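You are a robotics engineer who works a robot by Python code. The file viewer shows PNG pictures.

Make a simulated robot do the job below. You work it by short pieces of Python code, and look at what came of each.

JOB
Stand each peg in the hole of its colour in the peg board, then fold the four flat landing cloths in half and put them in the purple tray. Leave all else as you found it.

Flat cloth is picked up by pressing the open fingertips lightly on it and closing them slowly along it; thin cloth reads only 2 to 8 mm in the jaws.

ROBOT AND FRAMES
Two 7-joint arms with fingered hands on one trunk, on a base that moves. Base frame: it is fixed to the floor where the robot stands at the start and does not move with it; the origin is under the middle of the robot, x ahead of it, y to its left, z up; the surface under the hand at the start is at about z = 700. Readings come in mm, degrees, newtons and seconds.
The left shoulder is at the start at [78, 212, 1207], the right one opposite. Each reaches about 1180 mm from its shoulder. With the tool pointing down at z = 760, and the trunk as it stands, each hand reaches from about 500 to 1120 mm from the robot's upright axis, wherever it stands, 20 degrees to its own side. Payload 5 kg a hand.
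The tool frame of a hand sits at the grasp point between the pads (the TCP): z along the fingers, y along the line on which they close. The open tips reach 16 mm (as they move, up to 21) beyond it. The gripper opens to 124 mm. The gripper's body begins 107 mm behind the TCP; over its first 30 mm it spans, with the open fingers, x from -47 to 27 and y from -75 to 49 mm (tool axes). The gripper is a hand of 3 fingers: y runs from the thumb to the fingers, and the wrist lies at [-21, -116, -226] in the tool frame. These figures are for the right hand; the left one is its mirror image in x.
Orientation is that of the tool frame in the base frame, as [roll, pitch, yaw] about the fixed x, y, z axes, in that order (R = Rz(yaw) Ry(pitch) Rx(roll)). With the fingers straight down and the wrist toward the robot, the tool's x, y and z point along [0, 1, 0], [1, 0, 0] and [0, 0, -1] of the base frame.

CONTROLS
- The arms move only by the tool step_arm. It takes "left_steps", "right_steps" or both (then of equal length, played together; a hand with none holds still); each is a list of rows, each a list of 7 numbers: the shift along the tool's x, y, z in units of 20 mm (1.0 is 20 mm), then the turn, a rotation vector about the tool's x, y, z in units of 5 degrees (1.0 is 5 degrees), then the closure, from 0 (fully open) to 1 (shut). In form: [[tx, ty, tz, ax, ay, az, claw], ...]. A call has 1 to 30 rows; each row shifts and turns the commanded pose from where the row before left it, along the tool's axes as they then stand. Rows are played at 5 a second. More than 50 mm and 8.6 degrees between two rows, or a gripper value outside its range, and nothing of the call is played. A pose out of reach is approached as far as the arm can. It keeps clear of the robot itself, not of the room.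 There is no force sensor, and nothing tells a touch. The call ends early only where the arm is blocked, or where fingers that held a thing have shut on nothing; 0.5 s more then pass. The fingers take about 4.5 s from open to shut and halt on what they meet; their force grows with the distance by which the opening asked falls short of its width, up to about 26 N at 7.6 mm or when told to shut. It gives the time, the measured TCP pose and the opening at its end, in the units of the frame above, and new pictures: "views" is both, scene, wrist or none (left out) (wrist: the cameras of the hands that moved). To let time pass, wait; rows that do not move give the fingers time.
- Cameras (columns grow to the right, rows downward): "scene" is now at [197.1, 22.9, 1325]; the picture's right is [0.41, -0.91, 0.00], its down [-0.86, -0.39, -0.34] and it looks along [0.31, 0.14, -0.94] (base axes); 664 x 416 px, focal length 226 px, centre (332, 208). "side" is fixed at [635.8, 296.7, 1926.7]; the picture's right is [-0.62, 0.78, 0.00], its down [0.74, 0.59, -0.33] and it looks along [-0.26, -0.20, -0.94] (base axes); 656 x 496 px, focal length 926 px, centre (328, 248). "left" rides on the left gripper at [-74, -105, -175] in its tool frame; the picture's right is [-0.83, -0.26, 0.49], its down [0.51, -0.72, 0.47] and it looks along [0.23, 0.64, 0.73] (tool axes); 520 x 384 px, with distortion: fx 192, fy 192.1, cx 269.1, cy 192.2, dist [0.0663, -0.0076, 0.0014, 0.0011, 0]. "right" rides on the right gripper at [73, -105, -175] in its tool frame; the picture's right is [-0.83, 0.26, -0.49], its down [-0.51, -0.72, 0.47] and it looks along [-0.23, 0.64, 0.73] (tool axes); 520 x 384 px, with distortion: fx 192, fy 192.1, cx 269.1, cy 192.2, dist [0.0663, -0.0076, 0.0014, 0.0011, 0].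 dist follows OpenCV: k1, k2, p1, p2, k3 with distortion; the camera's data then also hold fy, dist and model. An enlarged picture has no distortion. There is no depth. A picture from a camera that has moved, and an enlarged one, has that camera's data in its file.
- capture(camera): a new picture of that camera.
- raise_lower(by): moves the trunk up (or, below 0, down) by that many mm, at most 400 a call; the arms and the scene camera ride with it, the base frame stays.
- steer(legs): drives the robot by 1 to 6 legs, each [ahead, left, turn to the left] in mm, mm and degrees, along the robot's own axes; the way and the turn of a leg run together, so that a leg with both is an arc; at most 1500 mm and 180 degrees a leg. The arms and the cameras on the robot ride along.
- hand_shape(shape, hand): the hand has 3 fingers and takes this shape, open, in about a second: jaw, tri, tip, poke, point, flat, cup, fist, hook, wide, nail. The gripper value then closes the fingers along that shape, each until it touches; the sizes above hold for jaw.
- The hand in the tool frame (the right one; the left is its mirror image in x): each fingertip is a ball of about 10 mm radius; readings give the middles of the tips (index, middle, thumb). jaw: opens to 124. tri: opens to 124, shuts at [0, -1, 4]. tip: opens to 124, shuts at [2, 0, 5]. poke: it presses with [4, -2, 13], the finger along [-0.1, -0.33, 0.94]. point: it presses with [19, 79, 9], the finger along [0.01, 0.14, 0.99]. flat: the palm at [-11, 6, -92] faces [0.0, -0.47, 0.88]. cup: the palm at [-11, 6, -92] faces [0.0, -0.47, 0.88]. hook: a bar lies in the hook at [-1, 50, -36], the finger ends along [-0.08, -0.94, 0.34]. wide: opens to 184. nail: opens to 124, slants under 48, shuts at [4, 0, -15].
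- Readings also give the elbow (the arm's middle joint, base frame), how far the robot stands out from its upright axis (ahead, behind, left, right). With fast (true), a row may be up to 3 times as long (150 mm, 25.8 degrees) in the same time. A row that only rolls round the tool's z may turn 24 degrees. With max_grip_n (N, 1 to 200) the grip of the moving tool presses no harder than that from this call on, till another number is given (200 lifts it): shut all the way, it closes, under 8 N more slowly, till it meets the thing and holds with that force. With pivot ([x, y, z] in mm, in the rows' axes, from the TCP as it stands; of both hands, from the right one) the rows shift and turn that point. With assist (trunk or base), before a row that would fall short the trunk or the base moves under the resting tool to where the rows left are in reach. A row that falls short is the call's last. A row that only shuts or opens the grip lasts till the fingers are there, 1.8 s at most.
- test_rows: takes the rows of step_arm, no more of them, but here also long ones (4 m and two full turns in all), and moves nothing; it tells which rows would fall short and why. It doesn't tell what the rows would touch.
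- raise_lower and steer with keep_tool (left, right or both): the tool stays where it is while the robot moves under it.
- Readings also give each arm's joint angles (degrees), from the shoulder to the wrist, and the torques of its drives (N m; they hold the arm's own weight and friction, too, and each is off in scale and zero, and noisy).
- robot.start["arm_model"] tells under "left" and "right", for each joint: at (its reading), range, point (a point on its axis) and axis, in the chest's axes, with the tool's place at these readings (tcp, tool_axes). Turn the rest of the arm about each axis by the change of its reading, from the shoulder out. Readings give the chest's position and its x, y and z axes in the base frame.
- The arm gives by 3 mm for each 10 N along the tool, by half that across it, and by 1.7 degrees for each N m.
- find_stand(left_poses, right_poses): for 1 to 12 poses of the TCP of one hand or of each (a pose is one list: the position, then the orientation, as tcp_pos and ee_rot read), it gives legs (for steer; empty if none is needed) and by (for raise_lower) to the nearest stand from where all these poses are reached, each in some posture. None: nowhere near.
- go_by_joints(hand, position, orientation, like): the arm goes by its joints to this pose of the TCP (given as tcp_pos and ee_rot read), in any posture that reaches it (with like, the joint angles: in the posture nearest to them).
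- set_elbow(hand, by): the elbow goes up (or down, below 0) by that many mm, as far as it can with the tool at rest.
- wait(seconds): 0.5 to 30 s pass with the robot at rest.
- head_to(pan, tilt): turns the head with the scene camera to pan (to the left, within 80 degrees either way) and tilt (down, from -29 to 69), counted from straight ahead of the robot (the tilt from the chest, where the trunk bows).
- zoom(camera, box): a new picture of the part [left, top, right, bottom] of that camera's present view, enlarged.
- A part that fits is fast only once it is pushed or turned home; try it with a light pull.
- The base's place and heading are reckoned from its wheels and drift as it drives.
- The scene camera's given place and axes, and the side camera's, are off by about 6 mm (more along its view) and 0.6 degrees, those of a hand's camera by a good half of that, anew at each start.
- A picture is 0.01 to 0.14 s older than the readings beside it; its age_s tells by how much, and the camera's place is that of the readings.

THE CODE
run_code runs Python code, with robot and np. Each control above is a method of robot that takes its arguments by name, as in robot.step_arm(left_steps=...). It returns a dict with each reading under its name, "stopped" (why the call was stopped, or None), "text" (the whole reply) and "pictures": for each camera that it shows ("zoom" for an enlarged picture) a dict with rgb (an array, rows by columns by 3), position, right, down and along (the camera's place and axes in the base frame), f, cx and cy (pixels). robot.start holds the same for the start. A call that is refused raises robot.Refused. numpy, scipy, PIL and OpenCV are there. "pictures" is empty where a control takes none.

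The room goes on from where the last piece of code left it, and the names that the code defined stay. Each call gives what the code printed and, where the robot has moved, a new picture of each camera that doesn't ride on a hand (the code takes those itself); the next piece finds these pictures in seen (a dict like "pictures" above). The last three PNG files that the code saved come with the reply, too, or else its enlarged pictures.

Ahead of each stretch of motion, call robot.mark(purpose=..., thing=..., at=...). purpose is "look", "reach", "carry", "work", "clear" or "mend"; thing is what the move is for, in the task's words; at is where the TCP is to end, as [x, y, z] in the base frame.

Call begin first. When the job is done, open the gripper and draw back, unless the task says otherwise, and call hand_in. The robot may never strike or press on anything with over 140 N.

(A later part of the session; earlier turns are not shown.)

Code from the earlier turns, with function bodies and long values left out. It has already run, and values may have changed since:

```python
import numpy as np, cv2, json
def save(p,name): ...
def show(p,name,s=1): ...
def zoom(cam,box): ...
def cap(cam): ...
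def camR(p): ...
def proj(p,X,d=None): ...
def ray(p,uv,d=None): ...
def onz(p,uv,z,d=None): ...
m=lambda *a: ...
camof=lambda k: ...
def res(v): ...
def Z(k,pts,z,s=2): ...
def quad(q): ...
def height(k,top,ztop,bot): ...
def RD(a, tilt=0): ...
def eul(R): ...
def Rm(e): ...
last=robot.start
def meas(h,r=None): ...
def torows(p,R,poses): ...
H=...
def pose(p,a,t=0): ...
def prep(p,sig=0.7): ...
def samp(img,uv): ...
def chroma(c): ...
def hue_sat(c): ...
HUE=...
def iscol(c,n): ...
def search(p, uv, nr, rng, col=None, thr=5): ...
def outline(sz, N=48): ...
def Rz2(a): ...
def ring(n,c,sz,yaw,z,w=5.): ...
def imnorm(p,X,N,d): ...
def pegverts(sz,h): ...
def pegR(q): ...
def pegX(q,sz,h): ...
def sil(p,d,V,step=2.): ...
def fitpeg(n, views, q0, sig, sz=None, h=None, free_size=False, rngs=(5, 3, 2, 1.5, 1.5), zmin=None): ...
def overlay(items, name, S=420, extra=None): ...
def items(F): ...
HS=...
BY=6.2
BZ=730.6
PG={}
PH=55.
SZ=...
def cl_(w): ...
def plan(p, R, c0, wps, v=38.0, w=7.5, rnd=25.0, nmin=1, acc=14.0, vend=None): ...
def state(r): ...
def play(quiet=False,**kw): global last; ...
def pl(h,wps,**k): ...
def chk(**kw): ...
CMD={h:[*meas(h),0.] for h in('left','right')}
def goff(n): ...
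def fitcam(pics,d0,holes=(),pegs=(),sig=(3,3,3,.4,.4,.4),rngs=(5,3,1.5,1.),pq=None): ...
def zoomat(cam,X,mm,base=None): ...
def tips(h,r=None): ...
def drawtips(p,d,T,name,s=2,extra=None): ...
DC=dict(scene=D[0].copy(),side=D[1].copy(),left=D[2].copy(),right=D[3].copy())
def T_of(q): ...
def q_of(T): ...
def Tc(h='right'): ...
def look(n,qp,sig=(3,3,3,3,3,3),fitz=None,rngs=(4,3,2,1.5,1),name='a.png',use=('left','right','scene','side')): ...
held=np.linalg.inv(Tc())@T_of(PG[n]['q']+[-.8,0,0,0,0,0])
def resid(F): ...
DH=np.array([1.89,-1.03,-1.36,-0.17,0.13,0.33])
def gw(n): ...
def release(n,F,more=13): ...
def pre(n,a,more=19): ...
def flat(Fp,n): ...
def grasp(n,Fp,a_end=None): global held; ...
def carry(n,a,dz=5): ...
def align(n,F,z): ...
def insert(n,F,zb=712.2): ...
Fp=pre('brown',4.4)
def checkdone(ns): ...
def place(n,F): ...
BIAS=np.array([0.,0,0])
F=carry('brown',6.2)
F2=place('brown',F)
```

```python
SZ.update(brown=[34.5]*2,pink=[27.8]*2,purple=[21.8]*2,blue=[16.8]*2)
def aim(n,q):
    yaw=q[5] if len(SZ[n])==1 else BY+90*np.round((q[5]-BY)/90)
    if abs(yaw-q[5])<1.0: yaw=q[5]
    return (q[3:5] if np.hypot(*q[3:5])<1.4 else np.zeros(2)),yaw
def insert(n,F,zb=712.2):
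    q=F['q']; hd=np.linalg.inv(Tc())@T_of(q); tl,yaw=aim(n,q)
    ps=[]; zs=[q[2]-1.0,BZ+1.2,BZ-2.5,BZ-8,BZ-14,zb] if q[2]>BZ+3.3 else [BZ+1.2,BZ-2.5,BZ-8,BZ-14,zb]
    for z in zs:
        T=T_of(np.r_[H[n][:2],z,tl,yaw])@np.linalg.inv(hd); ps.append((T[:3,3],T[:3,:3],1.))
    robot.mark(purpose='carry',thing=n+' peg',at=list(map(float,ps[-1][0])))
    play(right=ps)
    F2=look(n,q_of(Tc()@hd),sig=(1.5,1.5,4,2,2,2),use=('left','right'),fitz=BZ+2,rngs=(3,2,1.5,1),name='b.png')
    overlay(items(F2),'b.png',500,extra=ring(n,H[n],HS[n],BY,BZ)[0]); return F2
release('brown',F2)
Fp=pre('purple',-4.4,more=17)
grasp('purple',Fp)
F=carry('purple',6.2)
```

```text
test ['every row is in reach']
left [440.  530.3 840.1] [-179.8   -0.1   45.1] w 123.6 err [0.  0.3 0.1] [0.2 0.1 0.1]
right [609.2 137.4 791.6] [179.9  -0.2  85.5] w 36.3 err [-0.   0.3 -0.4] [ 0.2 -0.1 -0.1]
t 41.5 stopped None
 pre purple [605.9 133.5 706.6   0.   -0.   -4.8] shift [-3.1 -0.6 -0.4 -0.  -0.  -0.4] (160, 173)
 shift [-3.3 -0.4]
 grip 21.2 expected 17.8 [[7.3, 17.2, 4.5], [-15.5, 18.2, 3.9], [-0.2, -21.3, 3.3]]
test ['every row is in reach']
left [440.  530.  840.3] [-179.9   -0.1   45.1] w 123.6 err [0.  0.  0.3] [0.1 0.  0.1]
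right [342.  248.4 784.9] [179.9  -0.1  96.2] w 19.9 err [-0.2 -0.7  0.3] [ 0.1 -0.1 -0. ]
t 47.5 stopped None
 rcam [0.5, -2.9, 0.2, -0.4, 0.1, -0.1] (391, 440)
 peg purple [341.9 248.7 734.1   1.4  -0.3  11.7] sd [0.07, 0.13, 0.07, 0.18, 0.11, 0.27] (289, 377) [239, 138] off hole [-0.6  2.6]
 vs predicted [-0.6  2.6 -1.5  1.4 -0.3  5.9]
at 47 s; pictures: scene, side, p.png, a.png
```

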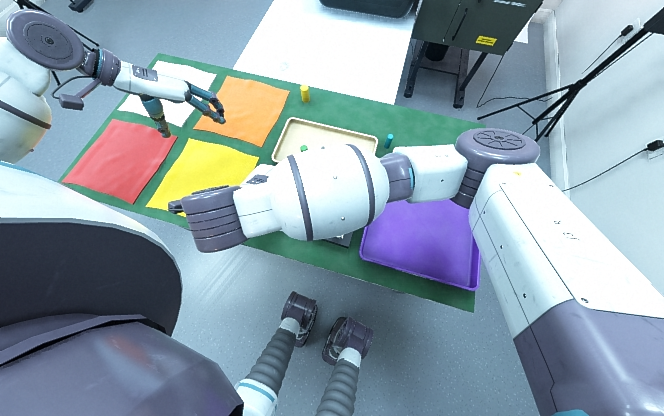

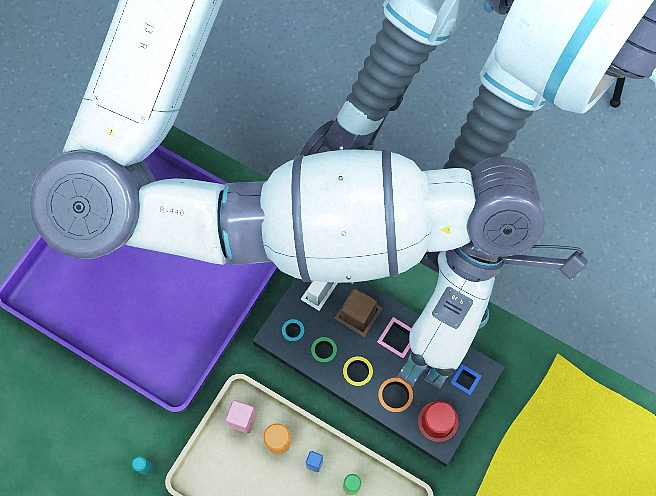

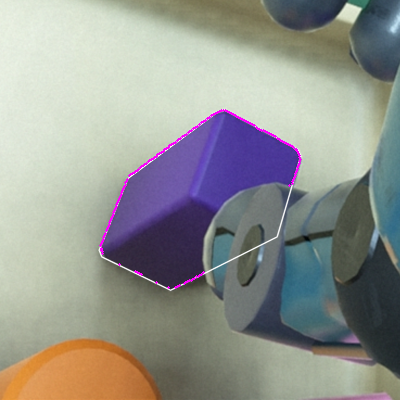

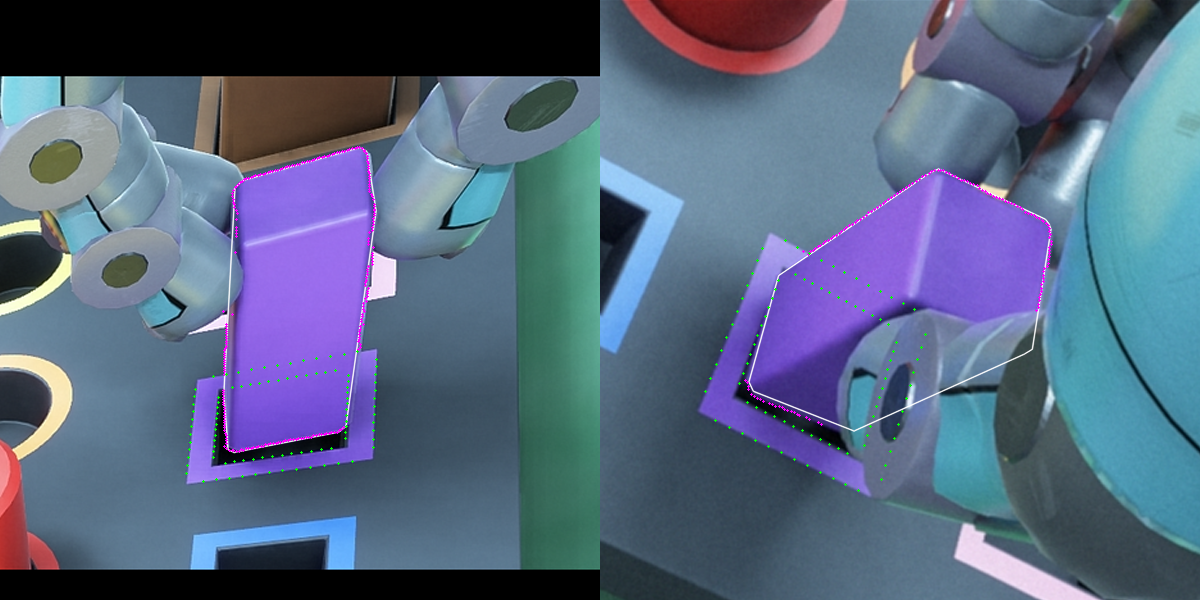

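```python
F2=place('purple',F)
```

```text
rcam [0.3, -2.1, 0.5, -0.2, -0.1, -0.4] (396, 435)
 peg purple [341.6 245.1 732.8  -1.1   0.5   3.4] sd [0.08, 0.08, 0.08, 0.13, 0.1, 0.27] (323, 459) [282, 177] off hole [-0.8 -1.1]
left [439.9 530.1 840.3] [-179.9   -0.1   45.1] w 123.6 err [-0.1  0.1  0.3] [0.1 0.  0.1]
right [343.9 248.2 763.8] [-179.7    1.2   93.4] w 19.4 err [-0.  -0.6  0.4] [ 0.1 -0.2 -0.1]
t 49.9 stopped None
 rcam [0.4, -3.2, 1.0, -0.5, 0.2, -0.1] (353, 385)
 peg purple [341.9 247.  713.   -0.1   1.6   6.3] sd [0.2, 0.34, 0.1, 0.46, 0.23, 0.38] (202, 266) [169, 97] off hole [-0.6  0.8]
at 50 s; pictures: scene, side, a.png, b.png
```

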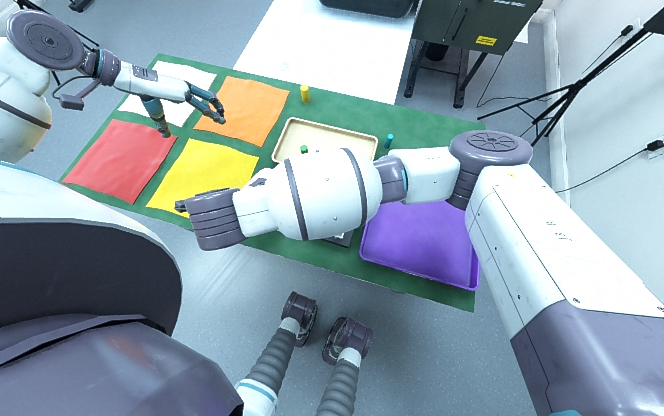

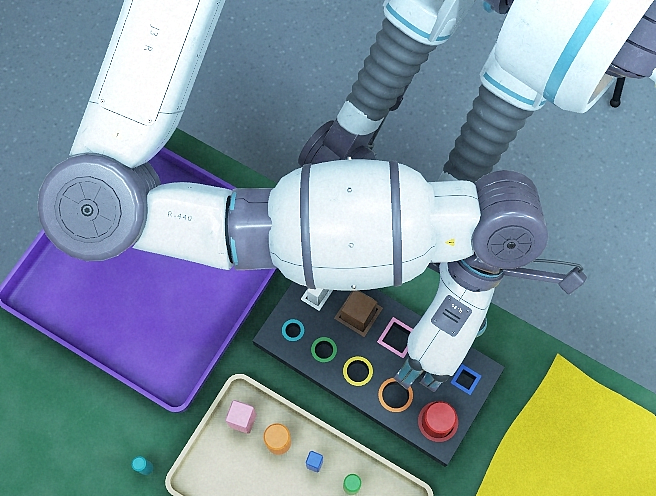

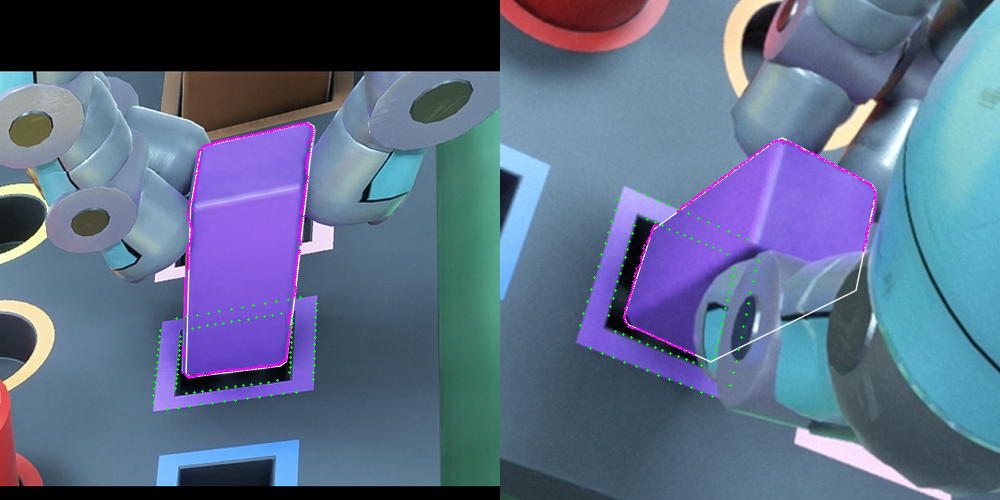

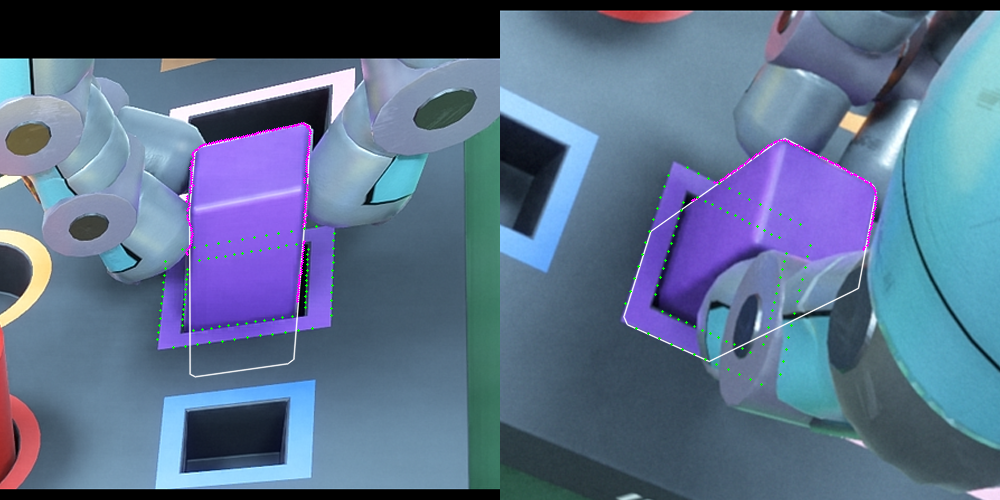

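```python
def carry(n,a,dz=5):
    p0,R0,_=CMD['right']; R1=RD(a); pt=np.r_[H[n][:2],BZ+dz]-R1@held[:3,3]+BIAS
    ps=pl('right',[(np.r_[p0[:2],838],R0,1),(np.r_[pt[:2],838],R1,1),(pt,R1,1)],vend=6,rnd=18)
    assert chk(right=ps)
    robot.mark(purpose='carry',thing=n+' peg',at=list(map(float,pt)))
    play(right=ps); qp=q_of(Tc()@held)
    F=look(n,qp,sig=(3,3,.3,.4,.4,2),use=('left','right'),rngs=(4,3,2,1.5,1.5,1)); print(' vs predicted',F['q']-qp)
    overlay(items(F),'a.png',600,extra=ring(n,H[n],HS[n],BY,BZ)[0]); return F
def grasp(n,Fp):
    global held
    q=flat(Fp,n); print(' shift',q[:2]-PG[n]['q'][:2]); assert np.linalg.norm(q[:2]-PG[n]['q'][:2])<5
    Rg=CMD['right'][1]; g=np.r_[q[:2],q[2]+PH-6]-Rg@goff(n)
    robot.mark(purpose='reach',thing=n+' peg',at=list(map(float,g)))
    ps=pl('right',[(g,Rg,cl_(gw(n)+15))],vend=6,nmin=4)
    play(right=ps,quiet=True,max_grip_n=8)
    r=play(right=[(g,Rg,1.)],quiet=True); print(' grip',r['right_grip_width'],'expected',round(gw(n),1),r['right_fingertips'])
    assert abs(r['right_grip_width']-gw(n))<6
    held=np.linalg.inv(Tc())@T_of(q)
release('purple',F2)
Fp=pre('pink',20.5)
BIAS=np.array([.6,-.8,0])
grasp('pink',Fp)
F=carry('pink',6.2)
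```

```text
test ['every row is in reach']
left [439.9 530.1 840.1] [-179.9   -0.1   45.1] w 123.6 err [-0.1  0.1  0.1] [0.1 0.  0.1]
right [557.7 100.9 792. ] [-179.9    0.2  110.3] w 41.2 err [ 0.2 -0.8  0.1] [-0.2  0.  -0.2]
t 54.0 stopped None
 pre pink [555.1  98.3 707.6   0.   -0.   19.9] shift [-3.5 -0.6  0.6  0.  -0.  -0.5] (167, 182)
 shift [-3.1 -0.7]
 grip 24.9 expected 23.8 [[9.3, 20.2, 5.6], [-14.8, 19.7, 5.4], [-0.1, -25.1, 2.3]]
test ['every row is in reach']
left [440.  530.  840.1] [-179.8   -0.1   45.1] w 123.6 err [0.  0.  0.1] [0.2 0.1 0.1]
right [348.1 193.  784.7] [180.   -0.1  96.5] w 24.0 err [-0.5 -0.8  0.1] [0.1 0.  0.3]
t 59.7 stopped None
 rcam [-4.4, -2.2, 0.4, 0.0, 1.1, -0.1] (494, 629)
 peg pink [346.4 192.8 736.   -0.2   0.7   5.9] sd [0.1, 0.07, 0.07, 0.16, 0.12, 0.23] (279, 392) [208, 184] off hole [-2.   1.2]
 vs predicted [-2.6  2.   0.4 -0.2  0.7  0.3]
at 60 s; pictures: scene, side, p.png, a.png
```

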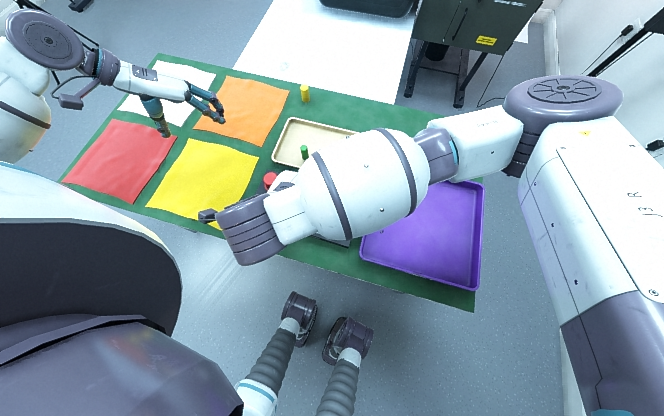

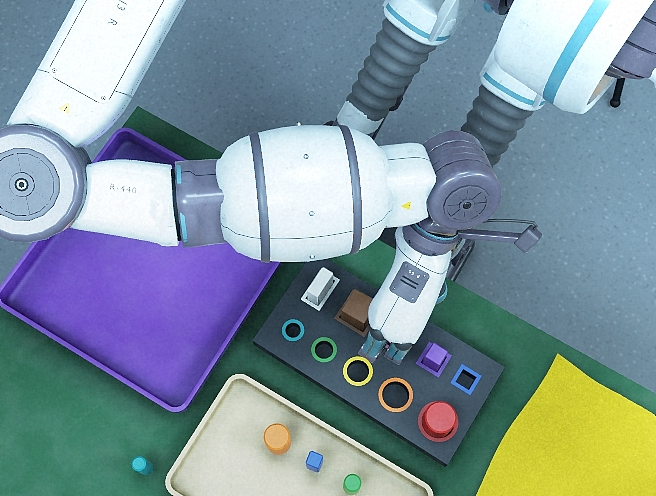

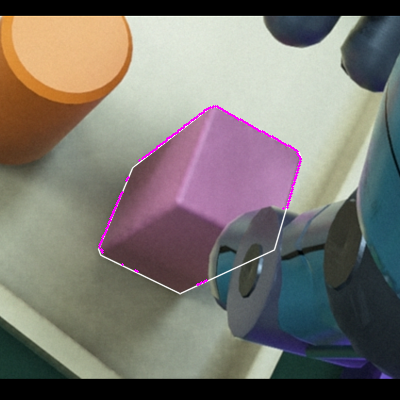

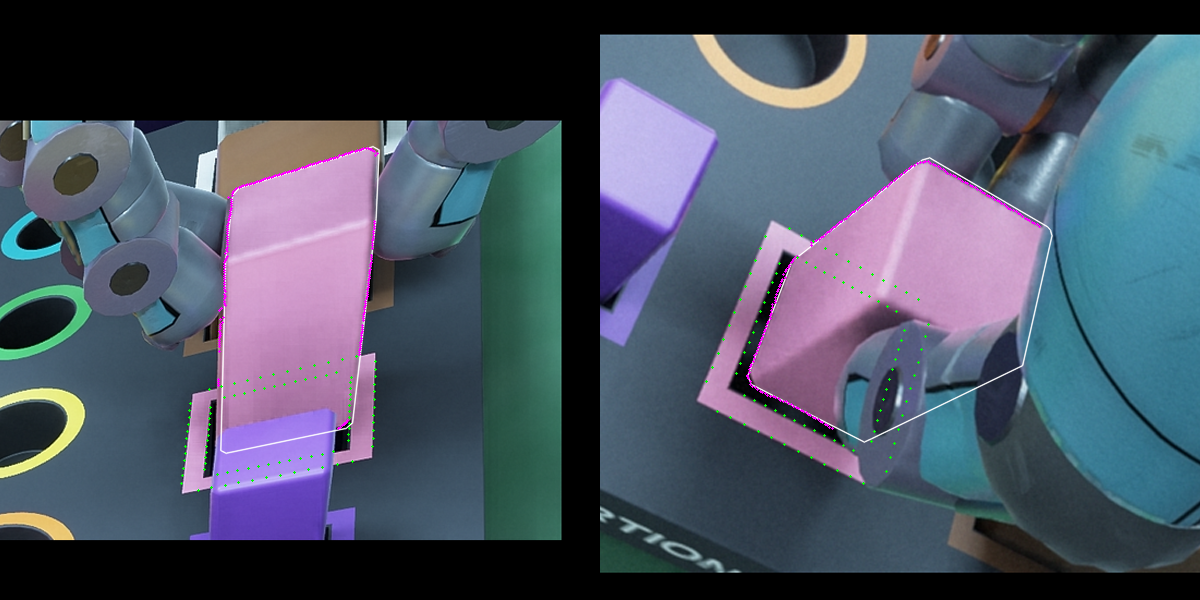

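```python
def look(n,qp,sig=(3,3,.3,.4,.4,2),fitz=None,rngs=(4,3,2,1.5,1.5,1),name='a.png',use=('left','right')):
    c=qp[:3]+[0,0,22]; views=[]
    for cam in use:
        z=zoomat(cam,c,50); d=DC[cam]
        if cam=='right':
            wide=zoomat(cam,c,130); d,inl=fitcam([wide,z],DH,holes=list(H),sig=(3,3,2,.15,.15,.15),rngs=(4,3,2,1.5,1)); print(' rcam',np.round(d,1).tolist(),inl)
        if cam=='left':
            wide=zoom('left',[325,0,480,165]); d,inl=fitcam([wide,z],DC[cam],holes=list(H),sig=(.5,.5,.5,.05,.05,.05),rngs=(1.5,1,.7)); print(' lcam',np.round(d,1).tolist(),inl)
        views.append((z,d))
    sg=np.array(sig,float)
    if len(SZ[n])==1: sg[5]=.01
    F=fitpeg(n,views,qp,sg,rngs=rngs,zmin=fitz)
    print(' peg',n,F['q'],F['inl'],[len(o[2]) for o in F['obs']],'off hole',F['q'][:2]-H[n][:2])
    overlay(items(F),name,600,extra=ring(n,H[n],HS[n],BY,BZ)[0]); return F
print(DC['left']); DC['left']=np.array([4.6,0.18,2.32,-0.23,0.54,-0.03])
F=look('pink',q_of(Tc()@held))
```

```text
[ 4.1  0.3  2.9 -0.3  0.7 -0.1]
 lcam [4.7, 0.2, 2.1, -0.2, 0.5, -0.0] (696, 720)
 rcam [0.7, -2.7, 0.4, -0.1, 0.1, 0.2] (352, 360)
 peg pink [346.8 192.1 735.5  -0.1   0.2   6.8] (314, 397) [212, 185] off hole [-1.6  0.5]
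at 60 s; pictures: a.png
```

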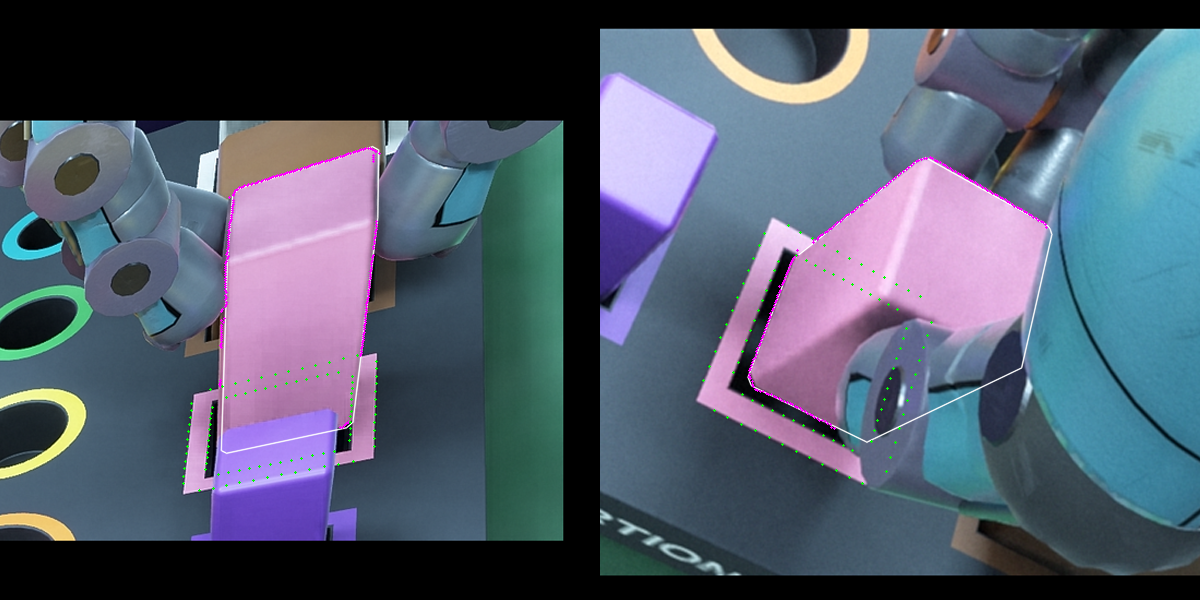

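```python
F2=place('pink',F)
assert F2['q'][2]<715
def goff(n):
    r=SZ[n][0]/2
    if len(SZ[n])==1: return np.array([-3.3,(r+9-np.sqrt((r+8.5)**2-12**2))/2-1.5,0])
    return np.array([-3.7,.5 if n=='blue' else 0,0])
release('pink',F2)
Fp=pre('blue',17.2,more=21)
```

```text
left [439.9 530.2 840.3] [-179.9   -0.1   45.1] w 123.6 err [-0.1  0.2  0.3] [0.1 0.  0.1]
right [349.7 193.2 761.7] [180.   -0.1  96.5] w 24.0 err [-0.5 -0.1  0.2] [0.1 0.  0.3]
t 61.2 stopped None
 lcam [4.7, 0.1, 2.3, -0.2, 0.6, -0.0] (442, 471)
 rcam [1.1, -3.0, 0.1, -0.1, 0.1, 0.1] (315, 329)
 peg pink [348.3 192.5 713.6   0.2   0.6   6.2] (227, 262) [182, 80] off hole [-0.1  0.8]
test ['every row is in reach']
left [440.  530.1 840.1] [-179.8   -0.1   45.1] w 123.6 err [0.  0.1 0.1] [0.2 0.1 0.1]
right [541.8 209.7 792.4] [179.9   0.1 107.1] w 31.1 err [ 0.1 -1.2  0.3] [-0.1 -0.1 -0.1]
t 64.8 stopped None
 pre blue [541.  205.9 706.2   0.   -0.   17.3] shift [-2.3 -1.6 -0.9 -0.  -0.   0. ] (164, 176)
at 65 s; pictures: scene, side, b.png, p.png
```

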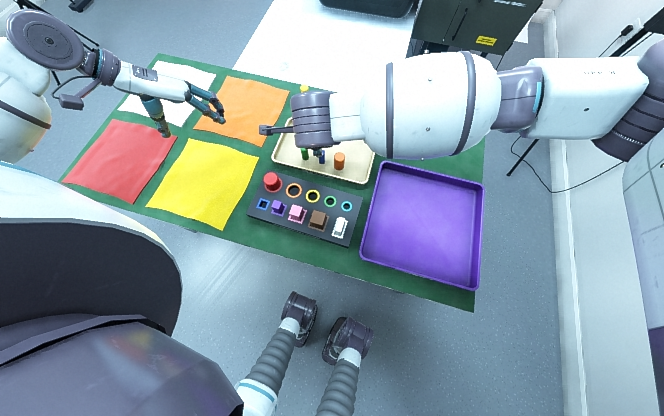

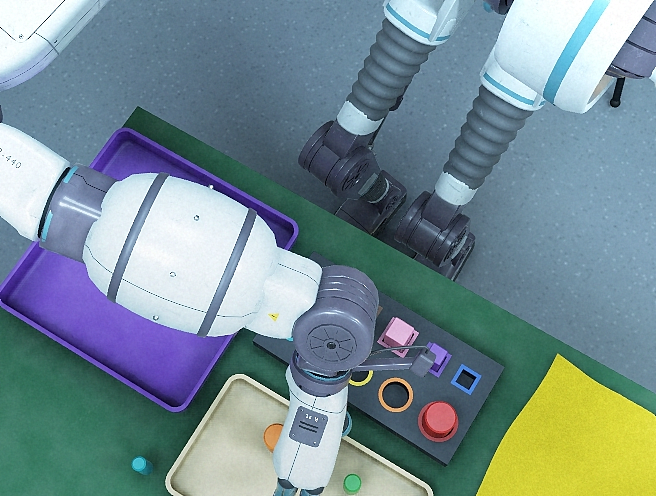

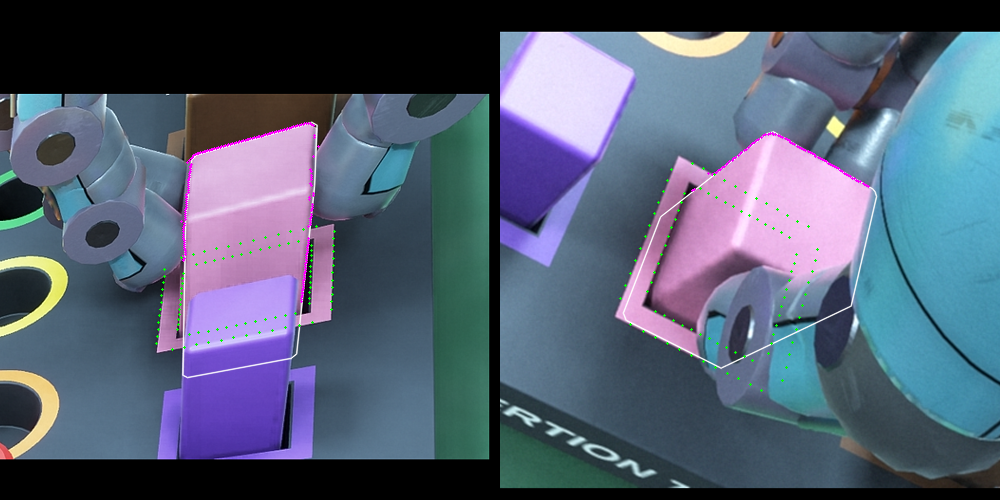

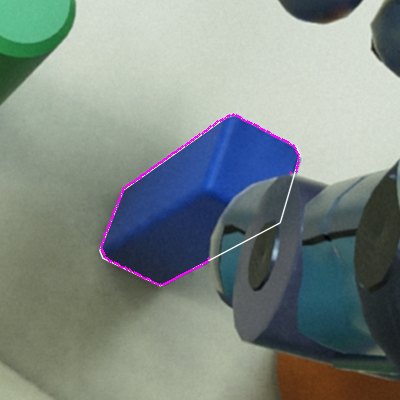

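```python
print(last['right_elbow'],last['right_joint angles'],last['stands out'])
s0=robot.start['pictures']['scene']
print('wall base',onz(s0,[(553,150),(555,300),(556,410),(545,20)],0,DC['scene']))
print('tripod feet',onz(s0,[(478,113),(510,173),(590,90)],0,DC['scene']))
show(zoom('scene',[400,0,664,250]),'a.png',2)
```

```text
[548.9, -258.1, 1130.0] [111.5, 9.6, -107.9, 116.3, 36.4, -81.1, 100.3] [630.0, 270.0, 750.0, 340.0]
wall base [[ 1674.9 -1005.8     0. ]
 [  663.2 -1107.3     0. ]
 [  159.1 -1155.8    -0. ]
 [ 3115.1  -806.6     0. ]]
tripod feet [[ 1787.2  -463.8     0. ]
 [ 1366.8  -760.4     0. ]
 [ 2375.7 -1218.2     0. ]]
at 65 s; pictures: a.png
```

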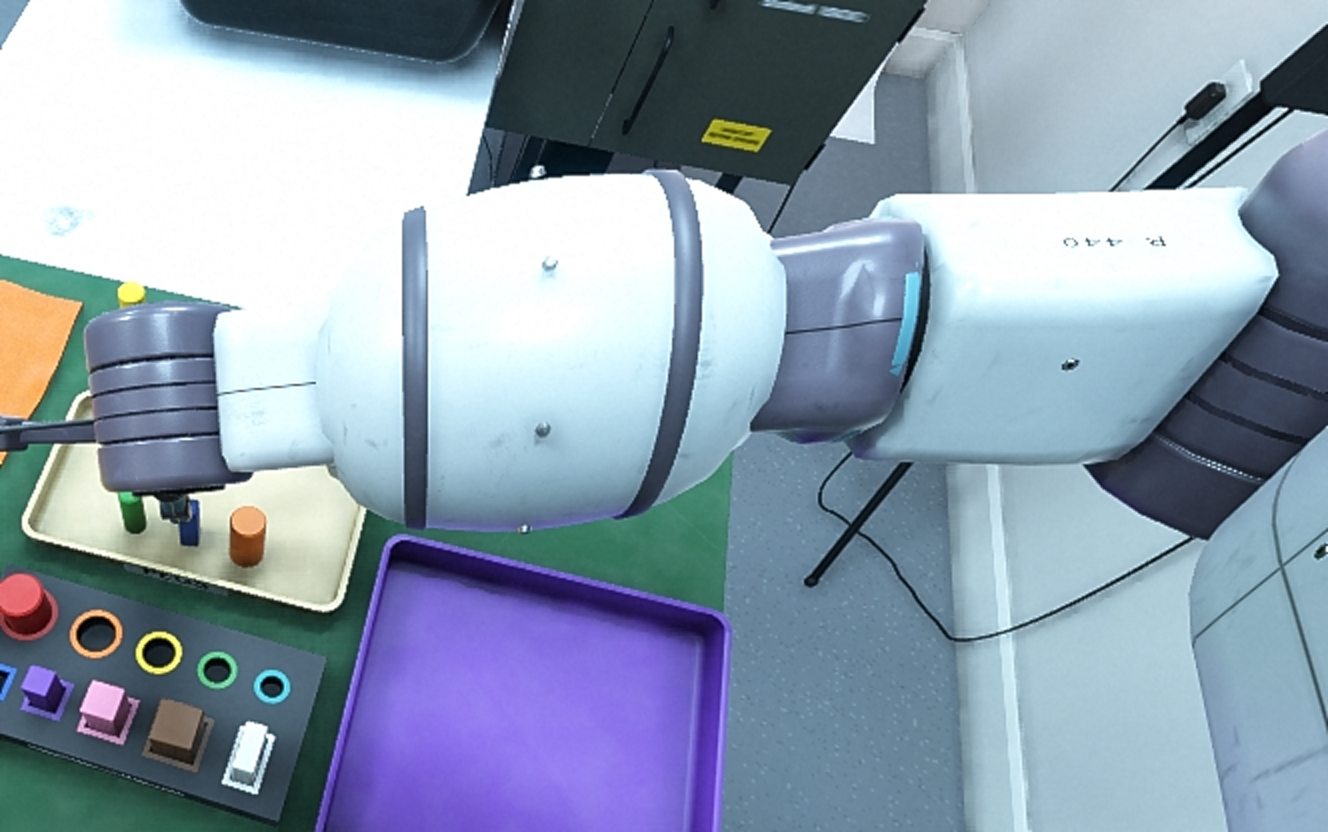

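```python
def grasp(n,Fp):
    global held
    q=flat(Fp,n); print(' shift',q[:2]-PG[n]['q'][:2]); assert np.linalg.norm(q[:2]-PG[n]['q'][:2])<5.5
    er=(meas('right')[0]-CMD['right'][0])*[.5,.5,0]; q[:3]-=er
    Rg=CMD['right'][1]; g=np.r_[q[:2],q[2]+PH-6]-Rg@goff(n)
    robot.mark(purpose='reach',thing=n+' peg',at=list(map(float,g)))
    ps=pl('right',[(g,Rg,cl_(gw(n)+16))],vend=6,nmin=4)
    play(right=ps,quiet=True,max_grip_n=8)
    r=play(right=[(g,Rg,1.)],quiet=True); print(' grip',r['right_grip_width'],'expected',round(gw(n),1),r['right_fingertips'])
    assert abs(r['right_grip_width']-gw(n))<7
    held=np.linalg.inv(Tc())@T_of(q)
def carry(n,a,dz=5):
    p0,R0,_=CMD['right']; R1=RD(a); pt=np.r_[H[n][:2],BZ+dz]-R1@held[:3,3]+BIAS
    ps=pl('right',[(np.r_[p0[:2],838],R0,1),(np.r_[pt[:2],838],R1,1),(pt,R1,1)],vend=6,rnd=18)
    assert chk(right=ps)
    robot.mark(purpose='carry',thing=n+' peg',at=list(map(float,pt)))
    play(right=ps); qp=q_of(Tc()@held)
    F=look(n,qp,sig=(3,3,.4,.8,.8,3)); print(' vs predicted',F['q']-qp); return F
BIAS=np.array([1.2,-1.2,0])
grasp('blue',Fp)
F=carry('blue',6.2)
```

```text
shift [-2.8 -1.5]
 grip 16.5 expected 10.3 [[7.7, 17.2, 4.7], [-15.7, 15.6, 5.9], [0.2, -18.5, 3.3]]
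test ['every row is in reach']
left [440.  530.  840.2] [-179.9   -0.1   45.1] w 123.6 err [0.  0.  0.2] [0.1 0.  0.1]
right [337.7 295.5 784.6] [180.    0.1  96.4] w 15.4 err [ 0.2 -1.6  0. ] [-0.1 -0.   0.2]
t 70.5 stopped None
 lcam [4.7, 0.3, 2.2, -0.2, 0.5, -0.0] (250, 272)
 rcam [0.8, -1.9, -0.6, -0.2, 0.1, 0.1] (359, 384)
 peg blue [336.  294.9 735.3  -1.    0.5   2.4] (106, 134) [97, 37] off hole [-1.2  0.3]
 vs predicted [-2.4  1.5 -0.3 -1.   0.5 -3.9]
at 70 s; pictures: scene, side, a.png
```

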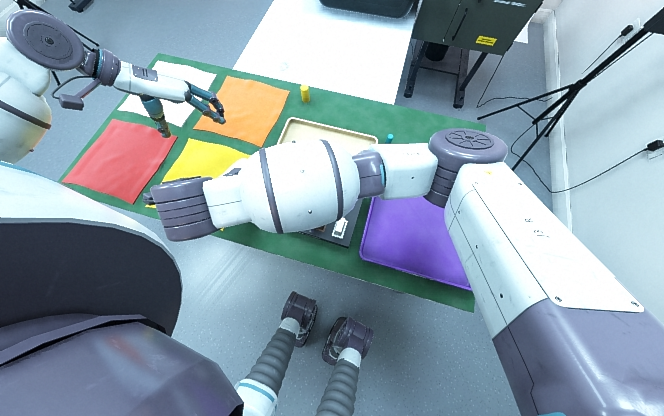

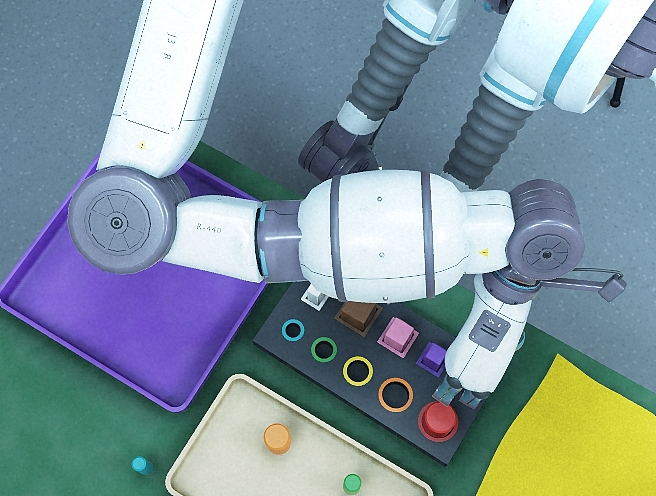

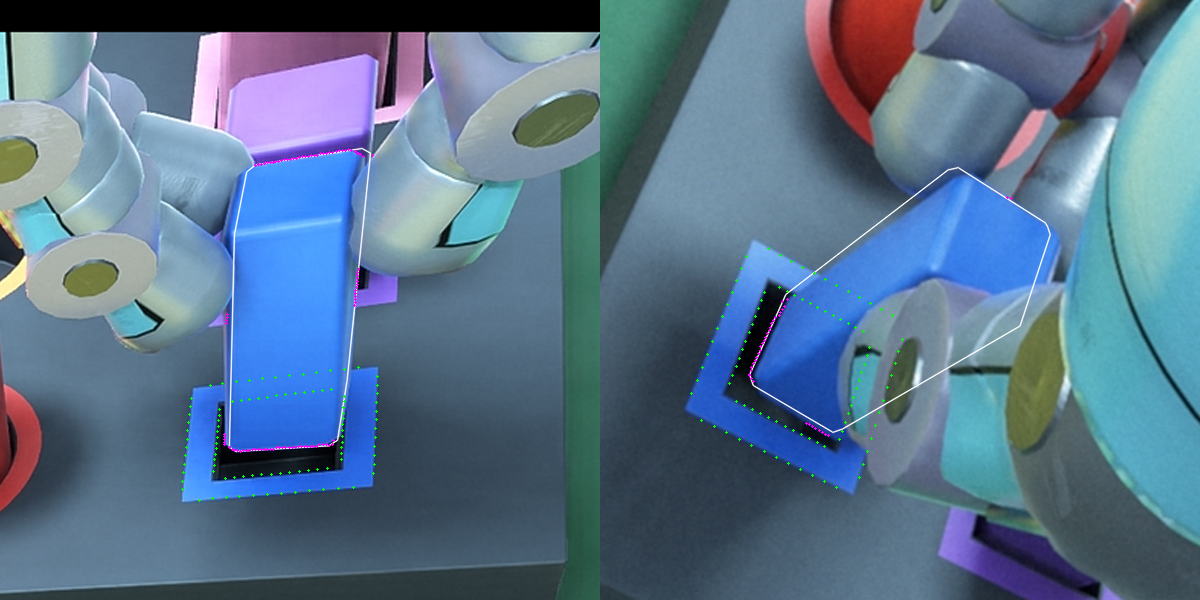

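```python
HUE['blue']=(217,16,.55); HUE['teal']=(186,14,.55)
F=look('blue',F['q']+[.5,-.5,0,0,0,0],sig=(3,3,.4,1.5,1.5,4)); resid(F)
```

```text
lcam [4.8, 0.2, 2.3, -0.2, 0.6, -0.1] (329, 357)
 rcam [0.7, -1.5, -0.3, -0.2, 0.1, 0.0] (426, 450)
 peg blue [335.6 294.  733.8   0.1   2.5   0. ] (252, 314) [179, 135] off hole [-1.5 -0.7]
  f 977.0 179 [-0.8 -0.2  0.1  0.5  1. ]
  f 885.0 135 [-1.2 -0.5 -0.2  0.2  0.7]
at 70 s; pictures: a.png
```

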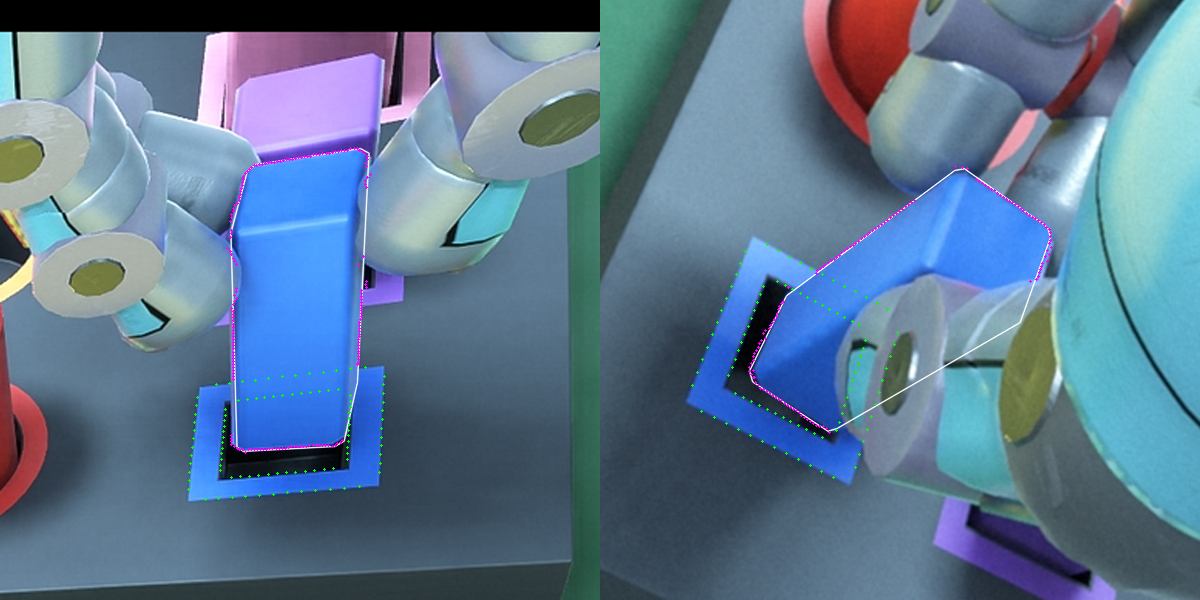

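```python
F=align('blue',F,733.5)
if np.abs(F['q'][:2]-H['blue'][:2]).max()<1.3 and abs(F['q'][5]-BY)<3.5: F2=insert('blue',F,712.6)
```

```text
lcam [5.1, 0.3, 2.4, -0.3, 0.6, -0.0] (320, 344)
 rcam [0.4, -1.3, 0.3, -0.2, 0.1, 0.1] (433, 471)
 peg blue [336.8 295.5 732.7   0.6   0.4   5.7] (226, 331) [196, 135] off hole [-0.4  0.9]
left [439.8 530.1 840.2] [-179.9   -0.1   45.1] w 123.6 err [-0.2  0.1  0.2] [0.1 0.  0.1]
right [336.6 296.5 764.7] [177.5   0.2 102.2] w 13.5 err [-0.3 -0.4  0.5] [ 0.2 -0.  -0.1]
t 73.0 stopped None
 lcam [4.8, 0.0, 2.3, -0.2, 0.6, -0.1] (208, 225)
 rcam [0.9, -0.8, 0.4, -0.2, 0.1, -0.1] (423, 440)
 peg blue [336.9 295.7 712.7   2.2   0.3   7.1] (148, 177) [117, 60] off hole [-0.3  1. ]
at 73 s; pictures: scene, side, a.png, b.png
```

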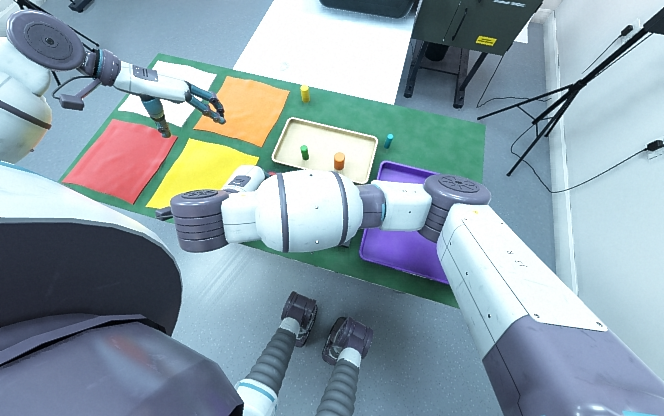

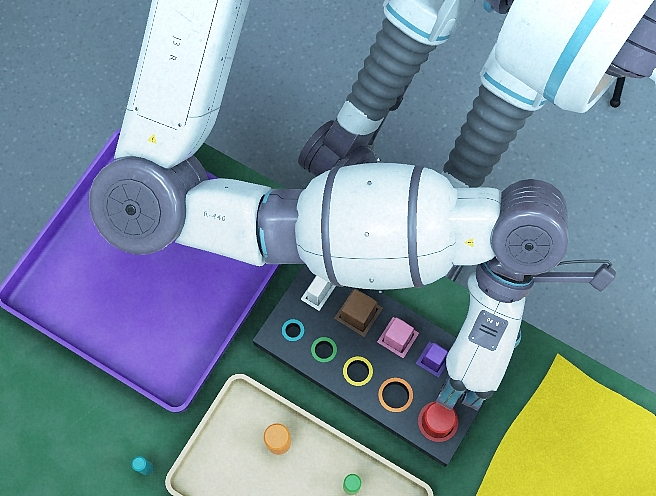

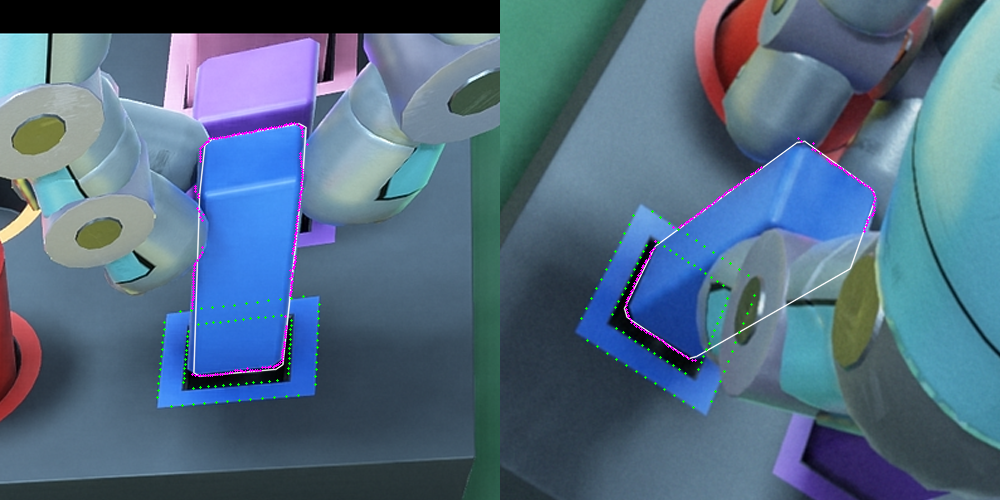

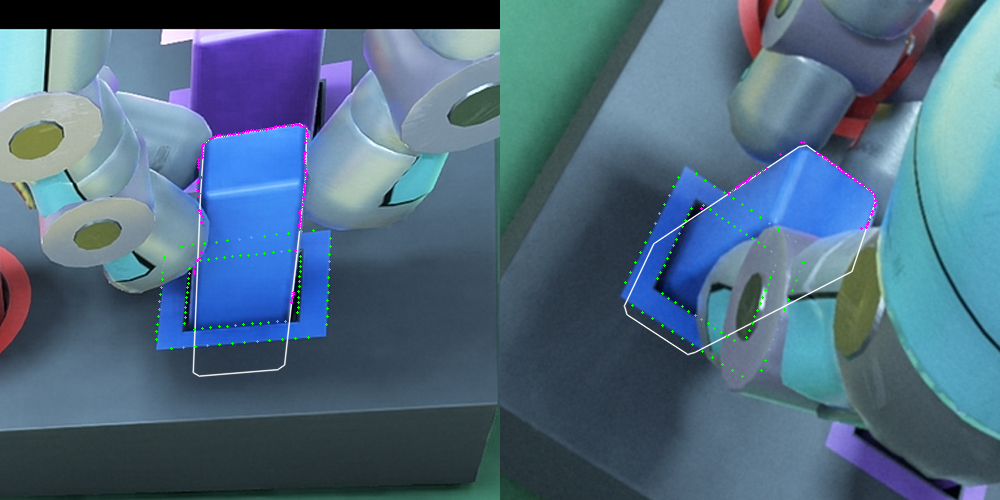

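```python
release('blue',F2,more=13)
Fp=pre('teal',25,more=22)
checkdone(['brown','pink','purple','blue'])
```

```text
test ['every row is in reach']
left [439.8 530.2 839.9] [-179.9   -0.1   45.1] w 123.6 err [-0.2  0.2 -0.1] [0.1 0.  0.1]
right [681.2  41.8 788.5] [180.    0.  114.9] w 28.9 err [ 0.5 -1.4 -0.2] [-0.  -0.  -0.1]
t 77.7 stopped None
 pre teal [680.4  40.2 703.   -0.   -0.   -0. ] shift [-2.7 -0.5 -0.6 -0.  -0.   0. ] (141, 168)
brown [355.3 130.1 712.2  -0.7   0.3   7.9] [ 0.3 -0.1] (207, 234)
pink [348.6 191.8 712.7   0.3   0.4   6.3] [0.3 0.2] (111, 134)
purple [343.  246.3 712.5   0.1  -0.    5.3] [0.5 0.2] (139, 150)
blue [337.7 294.9 712.5   0.3   0.1   6.5] [0.5 0.3] (108, 116)
at 78 s; pictures: scene, side, p.png, c.png
```

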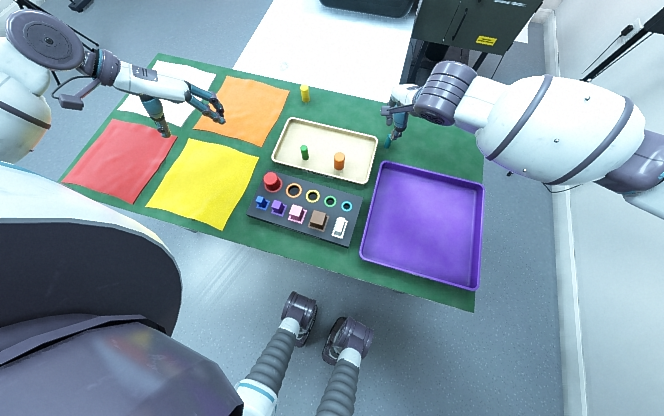

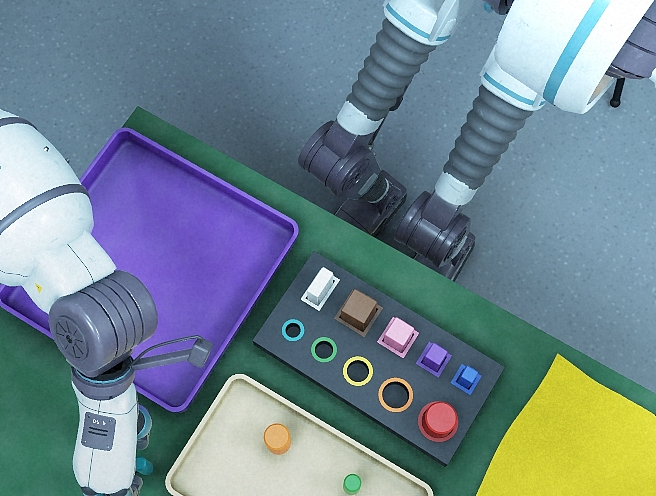

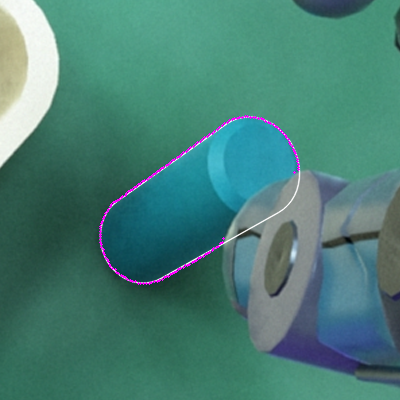

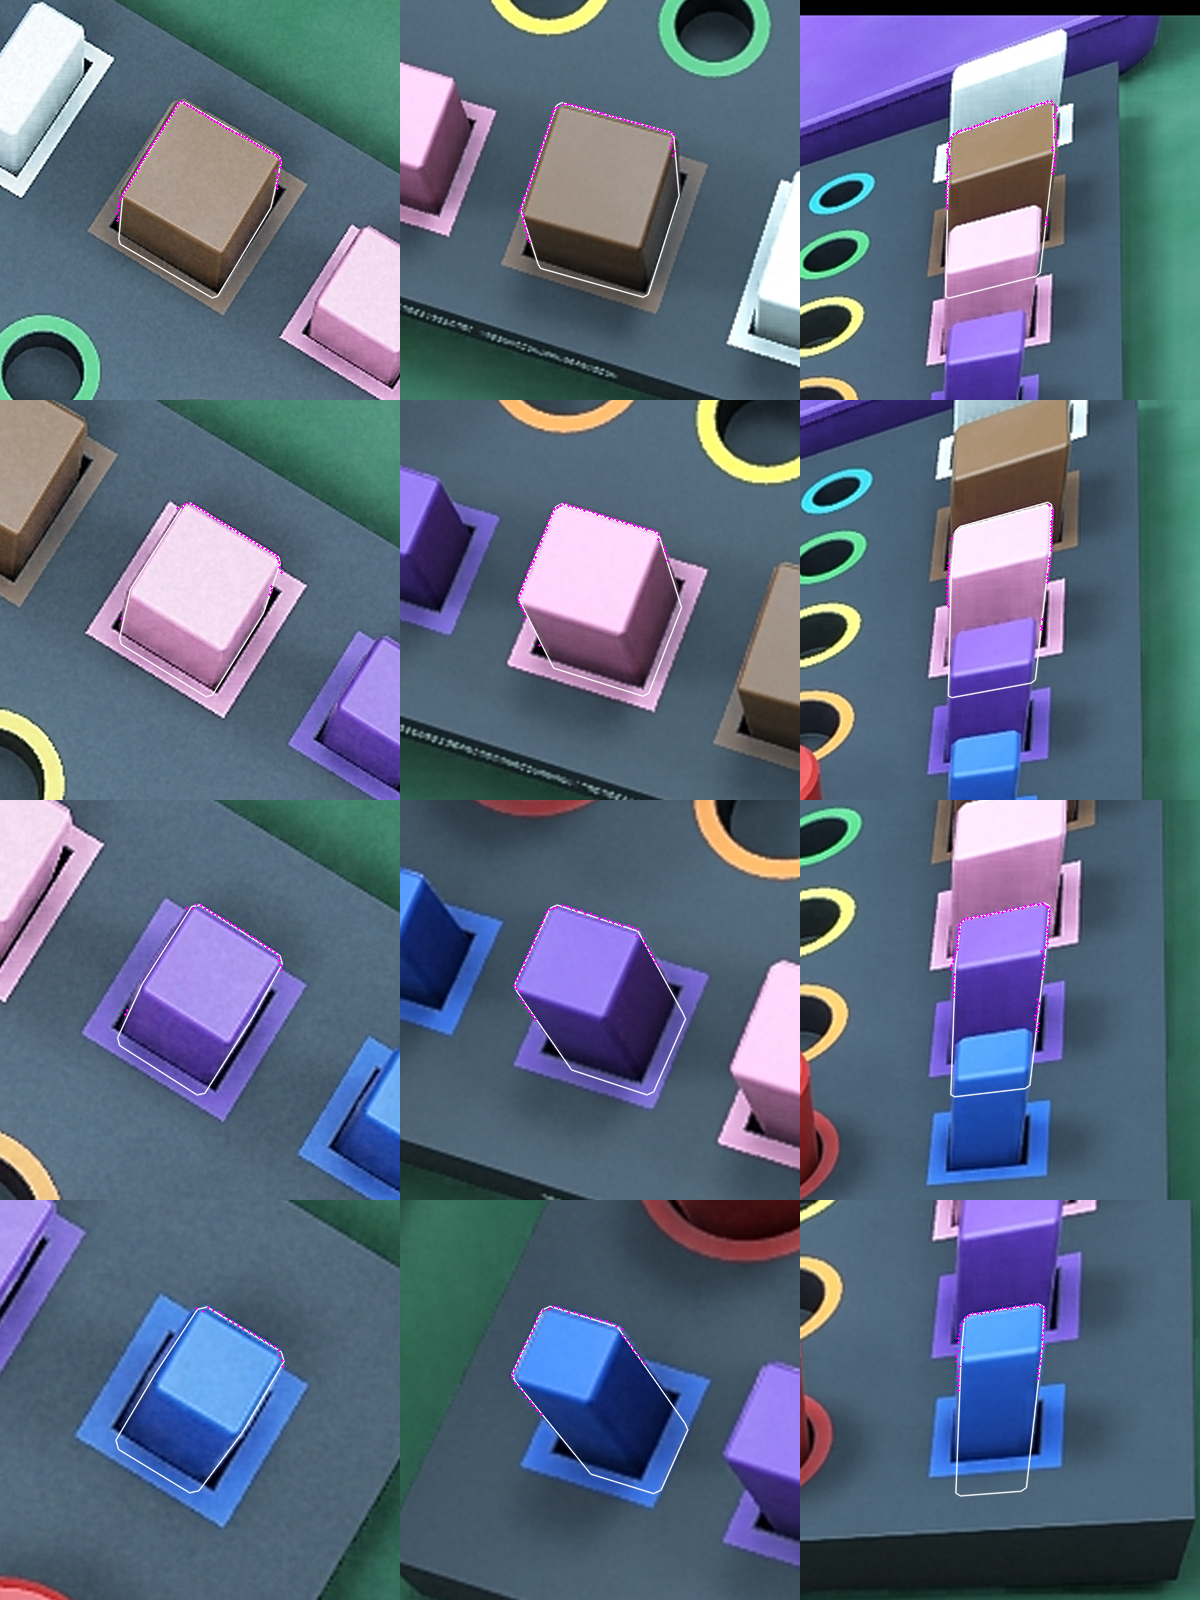

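```python
BIAS=np.array([1.,-.8,0])
grasp('teal',Fp)
F=carry('teal',25)
```

```text
shift [-3.1 -0.4]
 grip 7.7 expected 7.8 [[8.4, 9.4, 4.4], [-16.2, 14.7, 5.5], [0.5, -14.5, 2.3]]
test ['every row is in reach']
left [439.8 530.1 839.9] [-179.8   -0.1   45.1] w 123.6 err [-0.2  0.1 -0.1] [0.2 0.1 0.1]
right [426.5  77.2 784.4] [-180.     0.   115.1] w 6.8 err [-0.  -1.5 -0.2] [-0.   0.   0.1]
t 83.7 stopped None
 lcam [4.8, 0.3, 2.3, -0.2, 0.6, -0.0] (667, 686)
 rcam [2.1, -1.3, 1.8, -0.1, 0.1, 0.1] (509, 526)
 peg teal [430.9  75.3 732.7   3.2   2.7   0. ] (167, 259) [157, 102] off hole [ 2.9 -1.7]
 vs predicted [ 1.9 -0.9 -2.9  3.2  2.7  0. ]
at 84 s; pictures: scene, side, a.png
```

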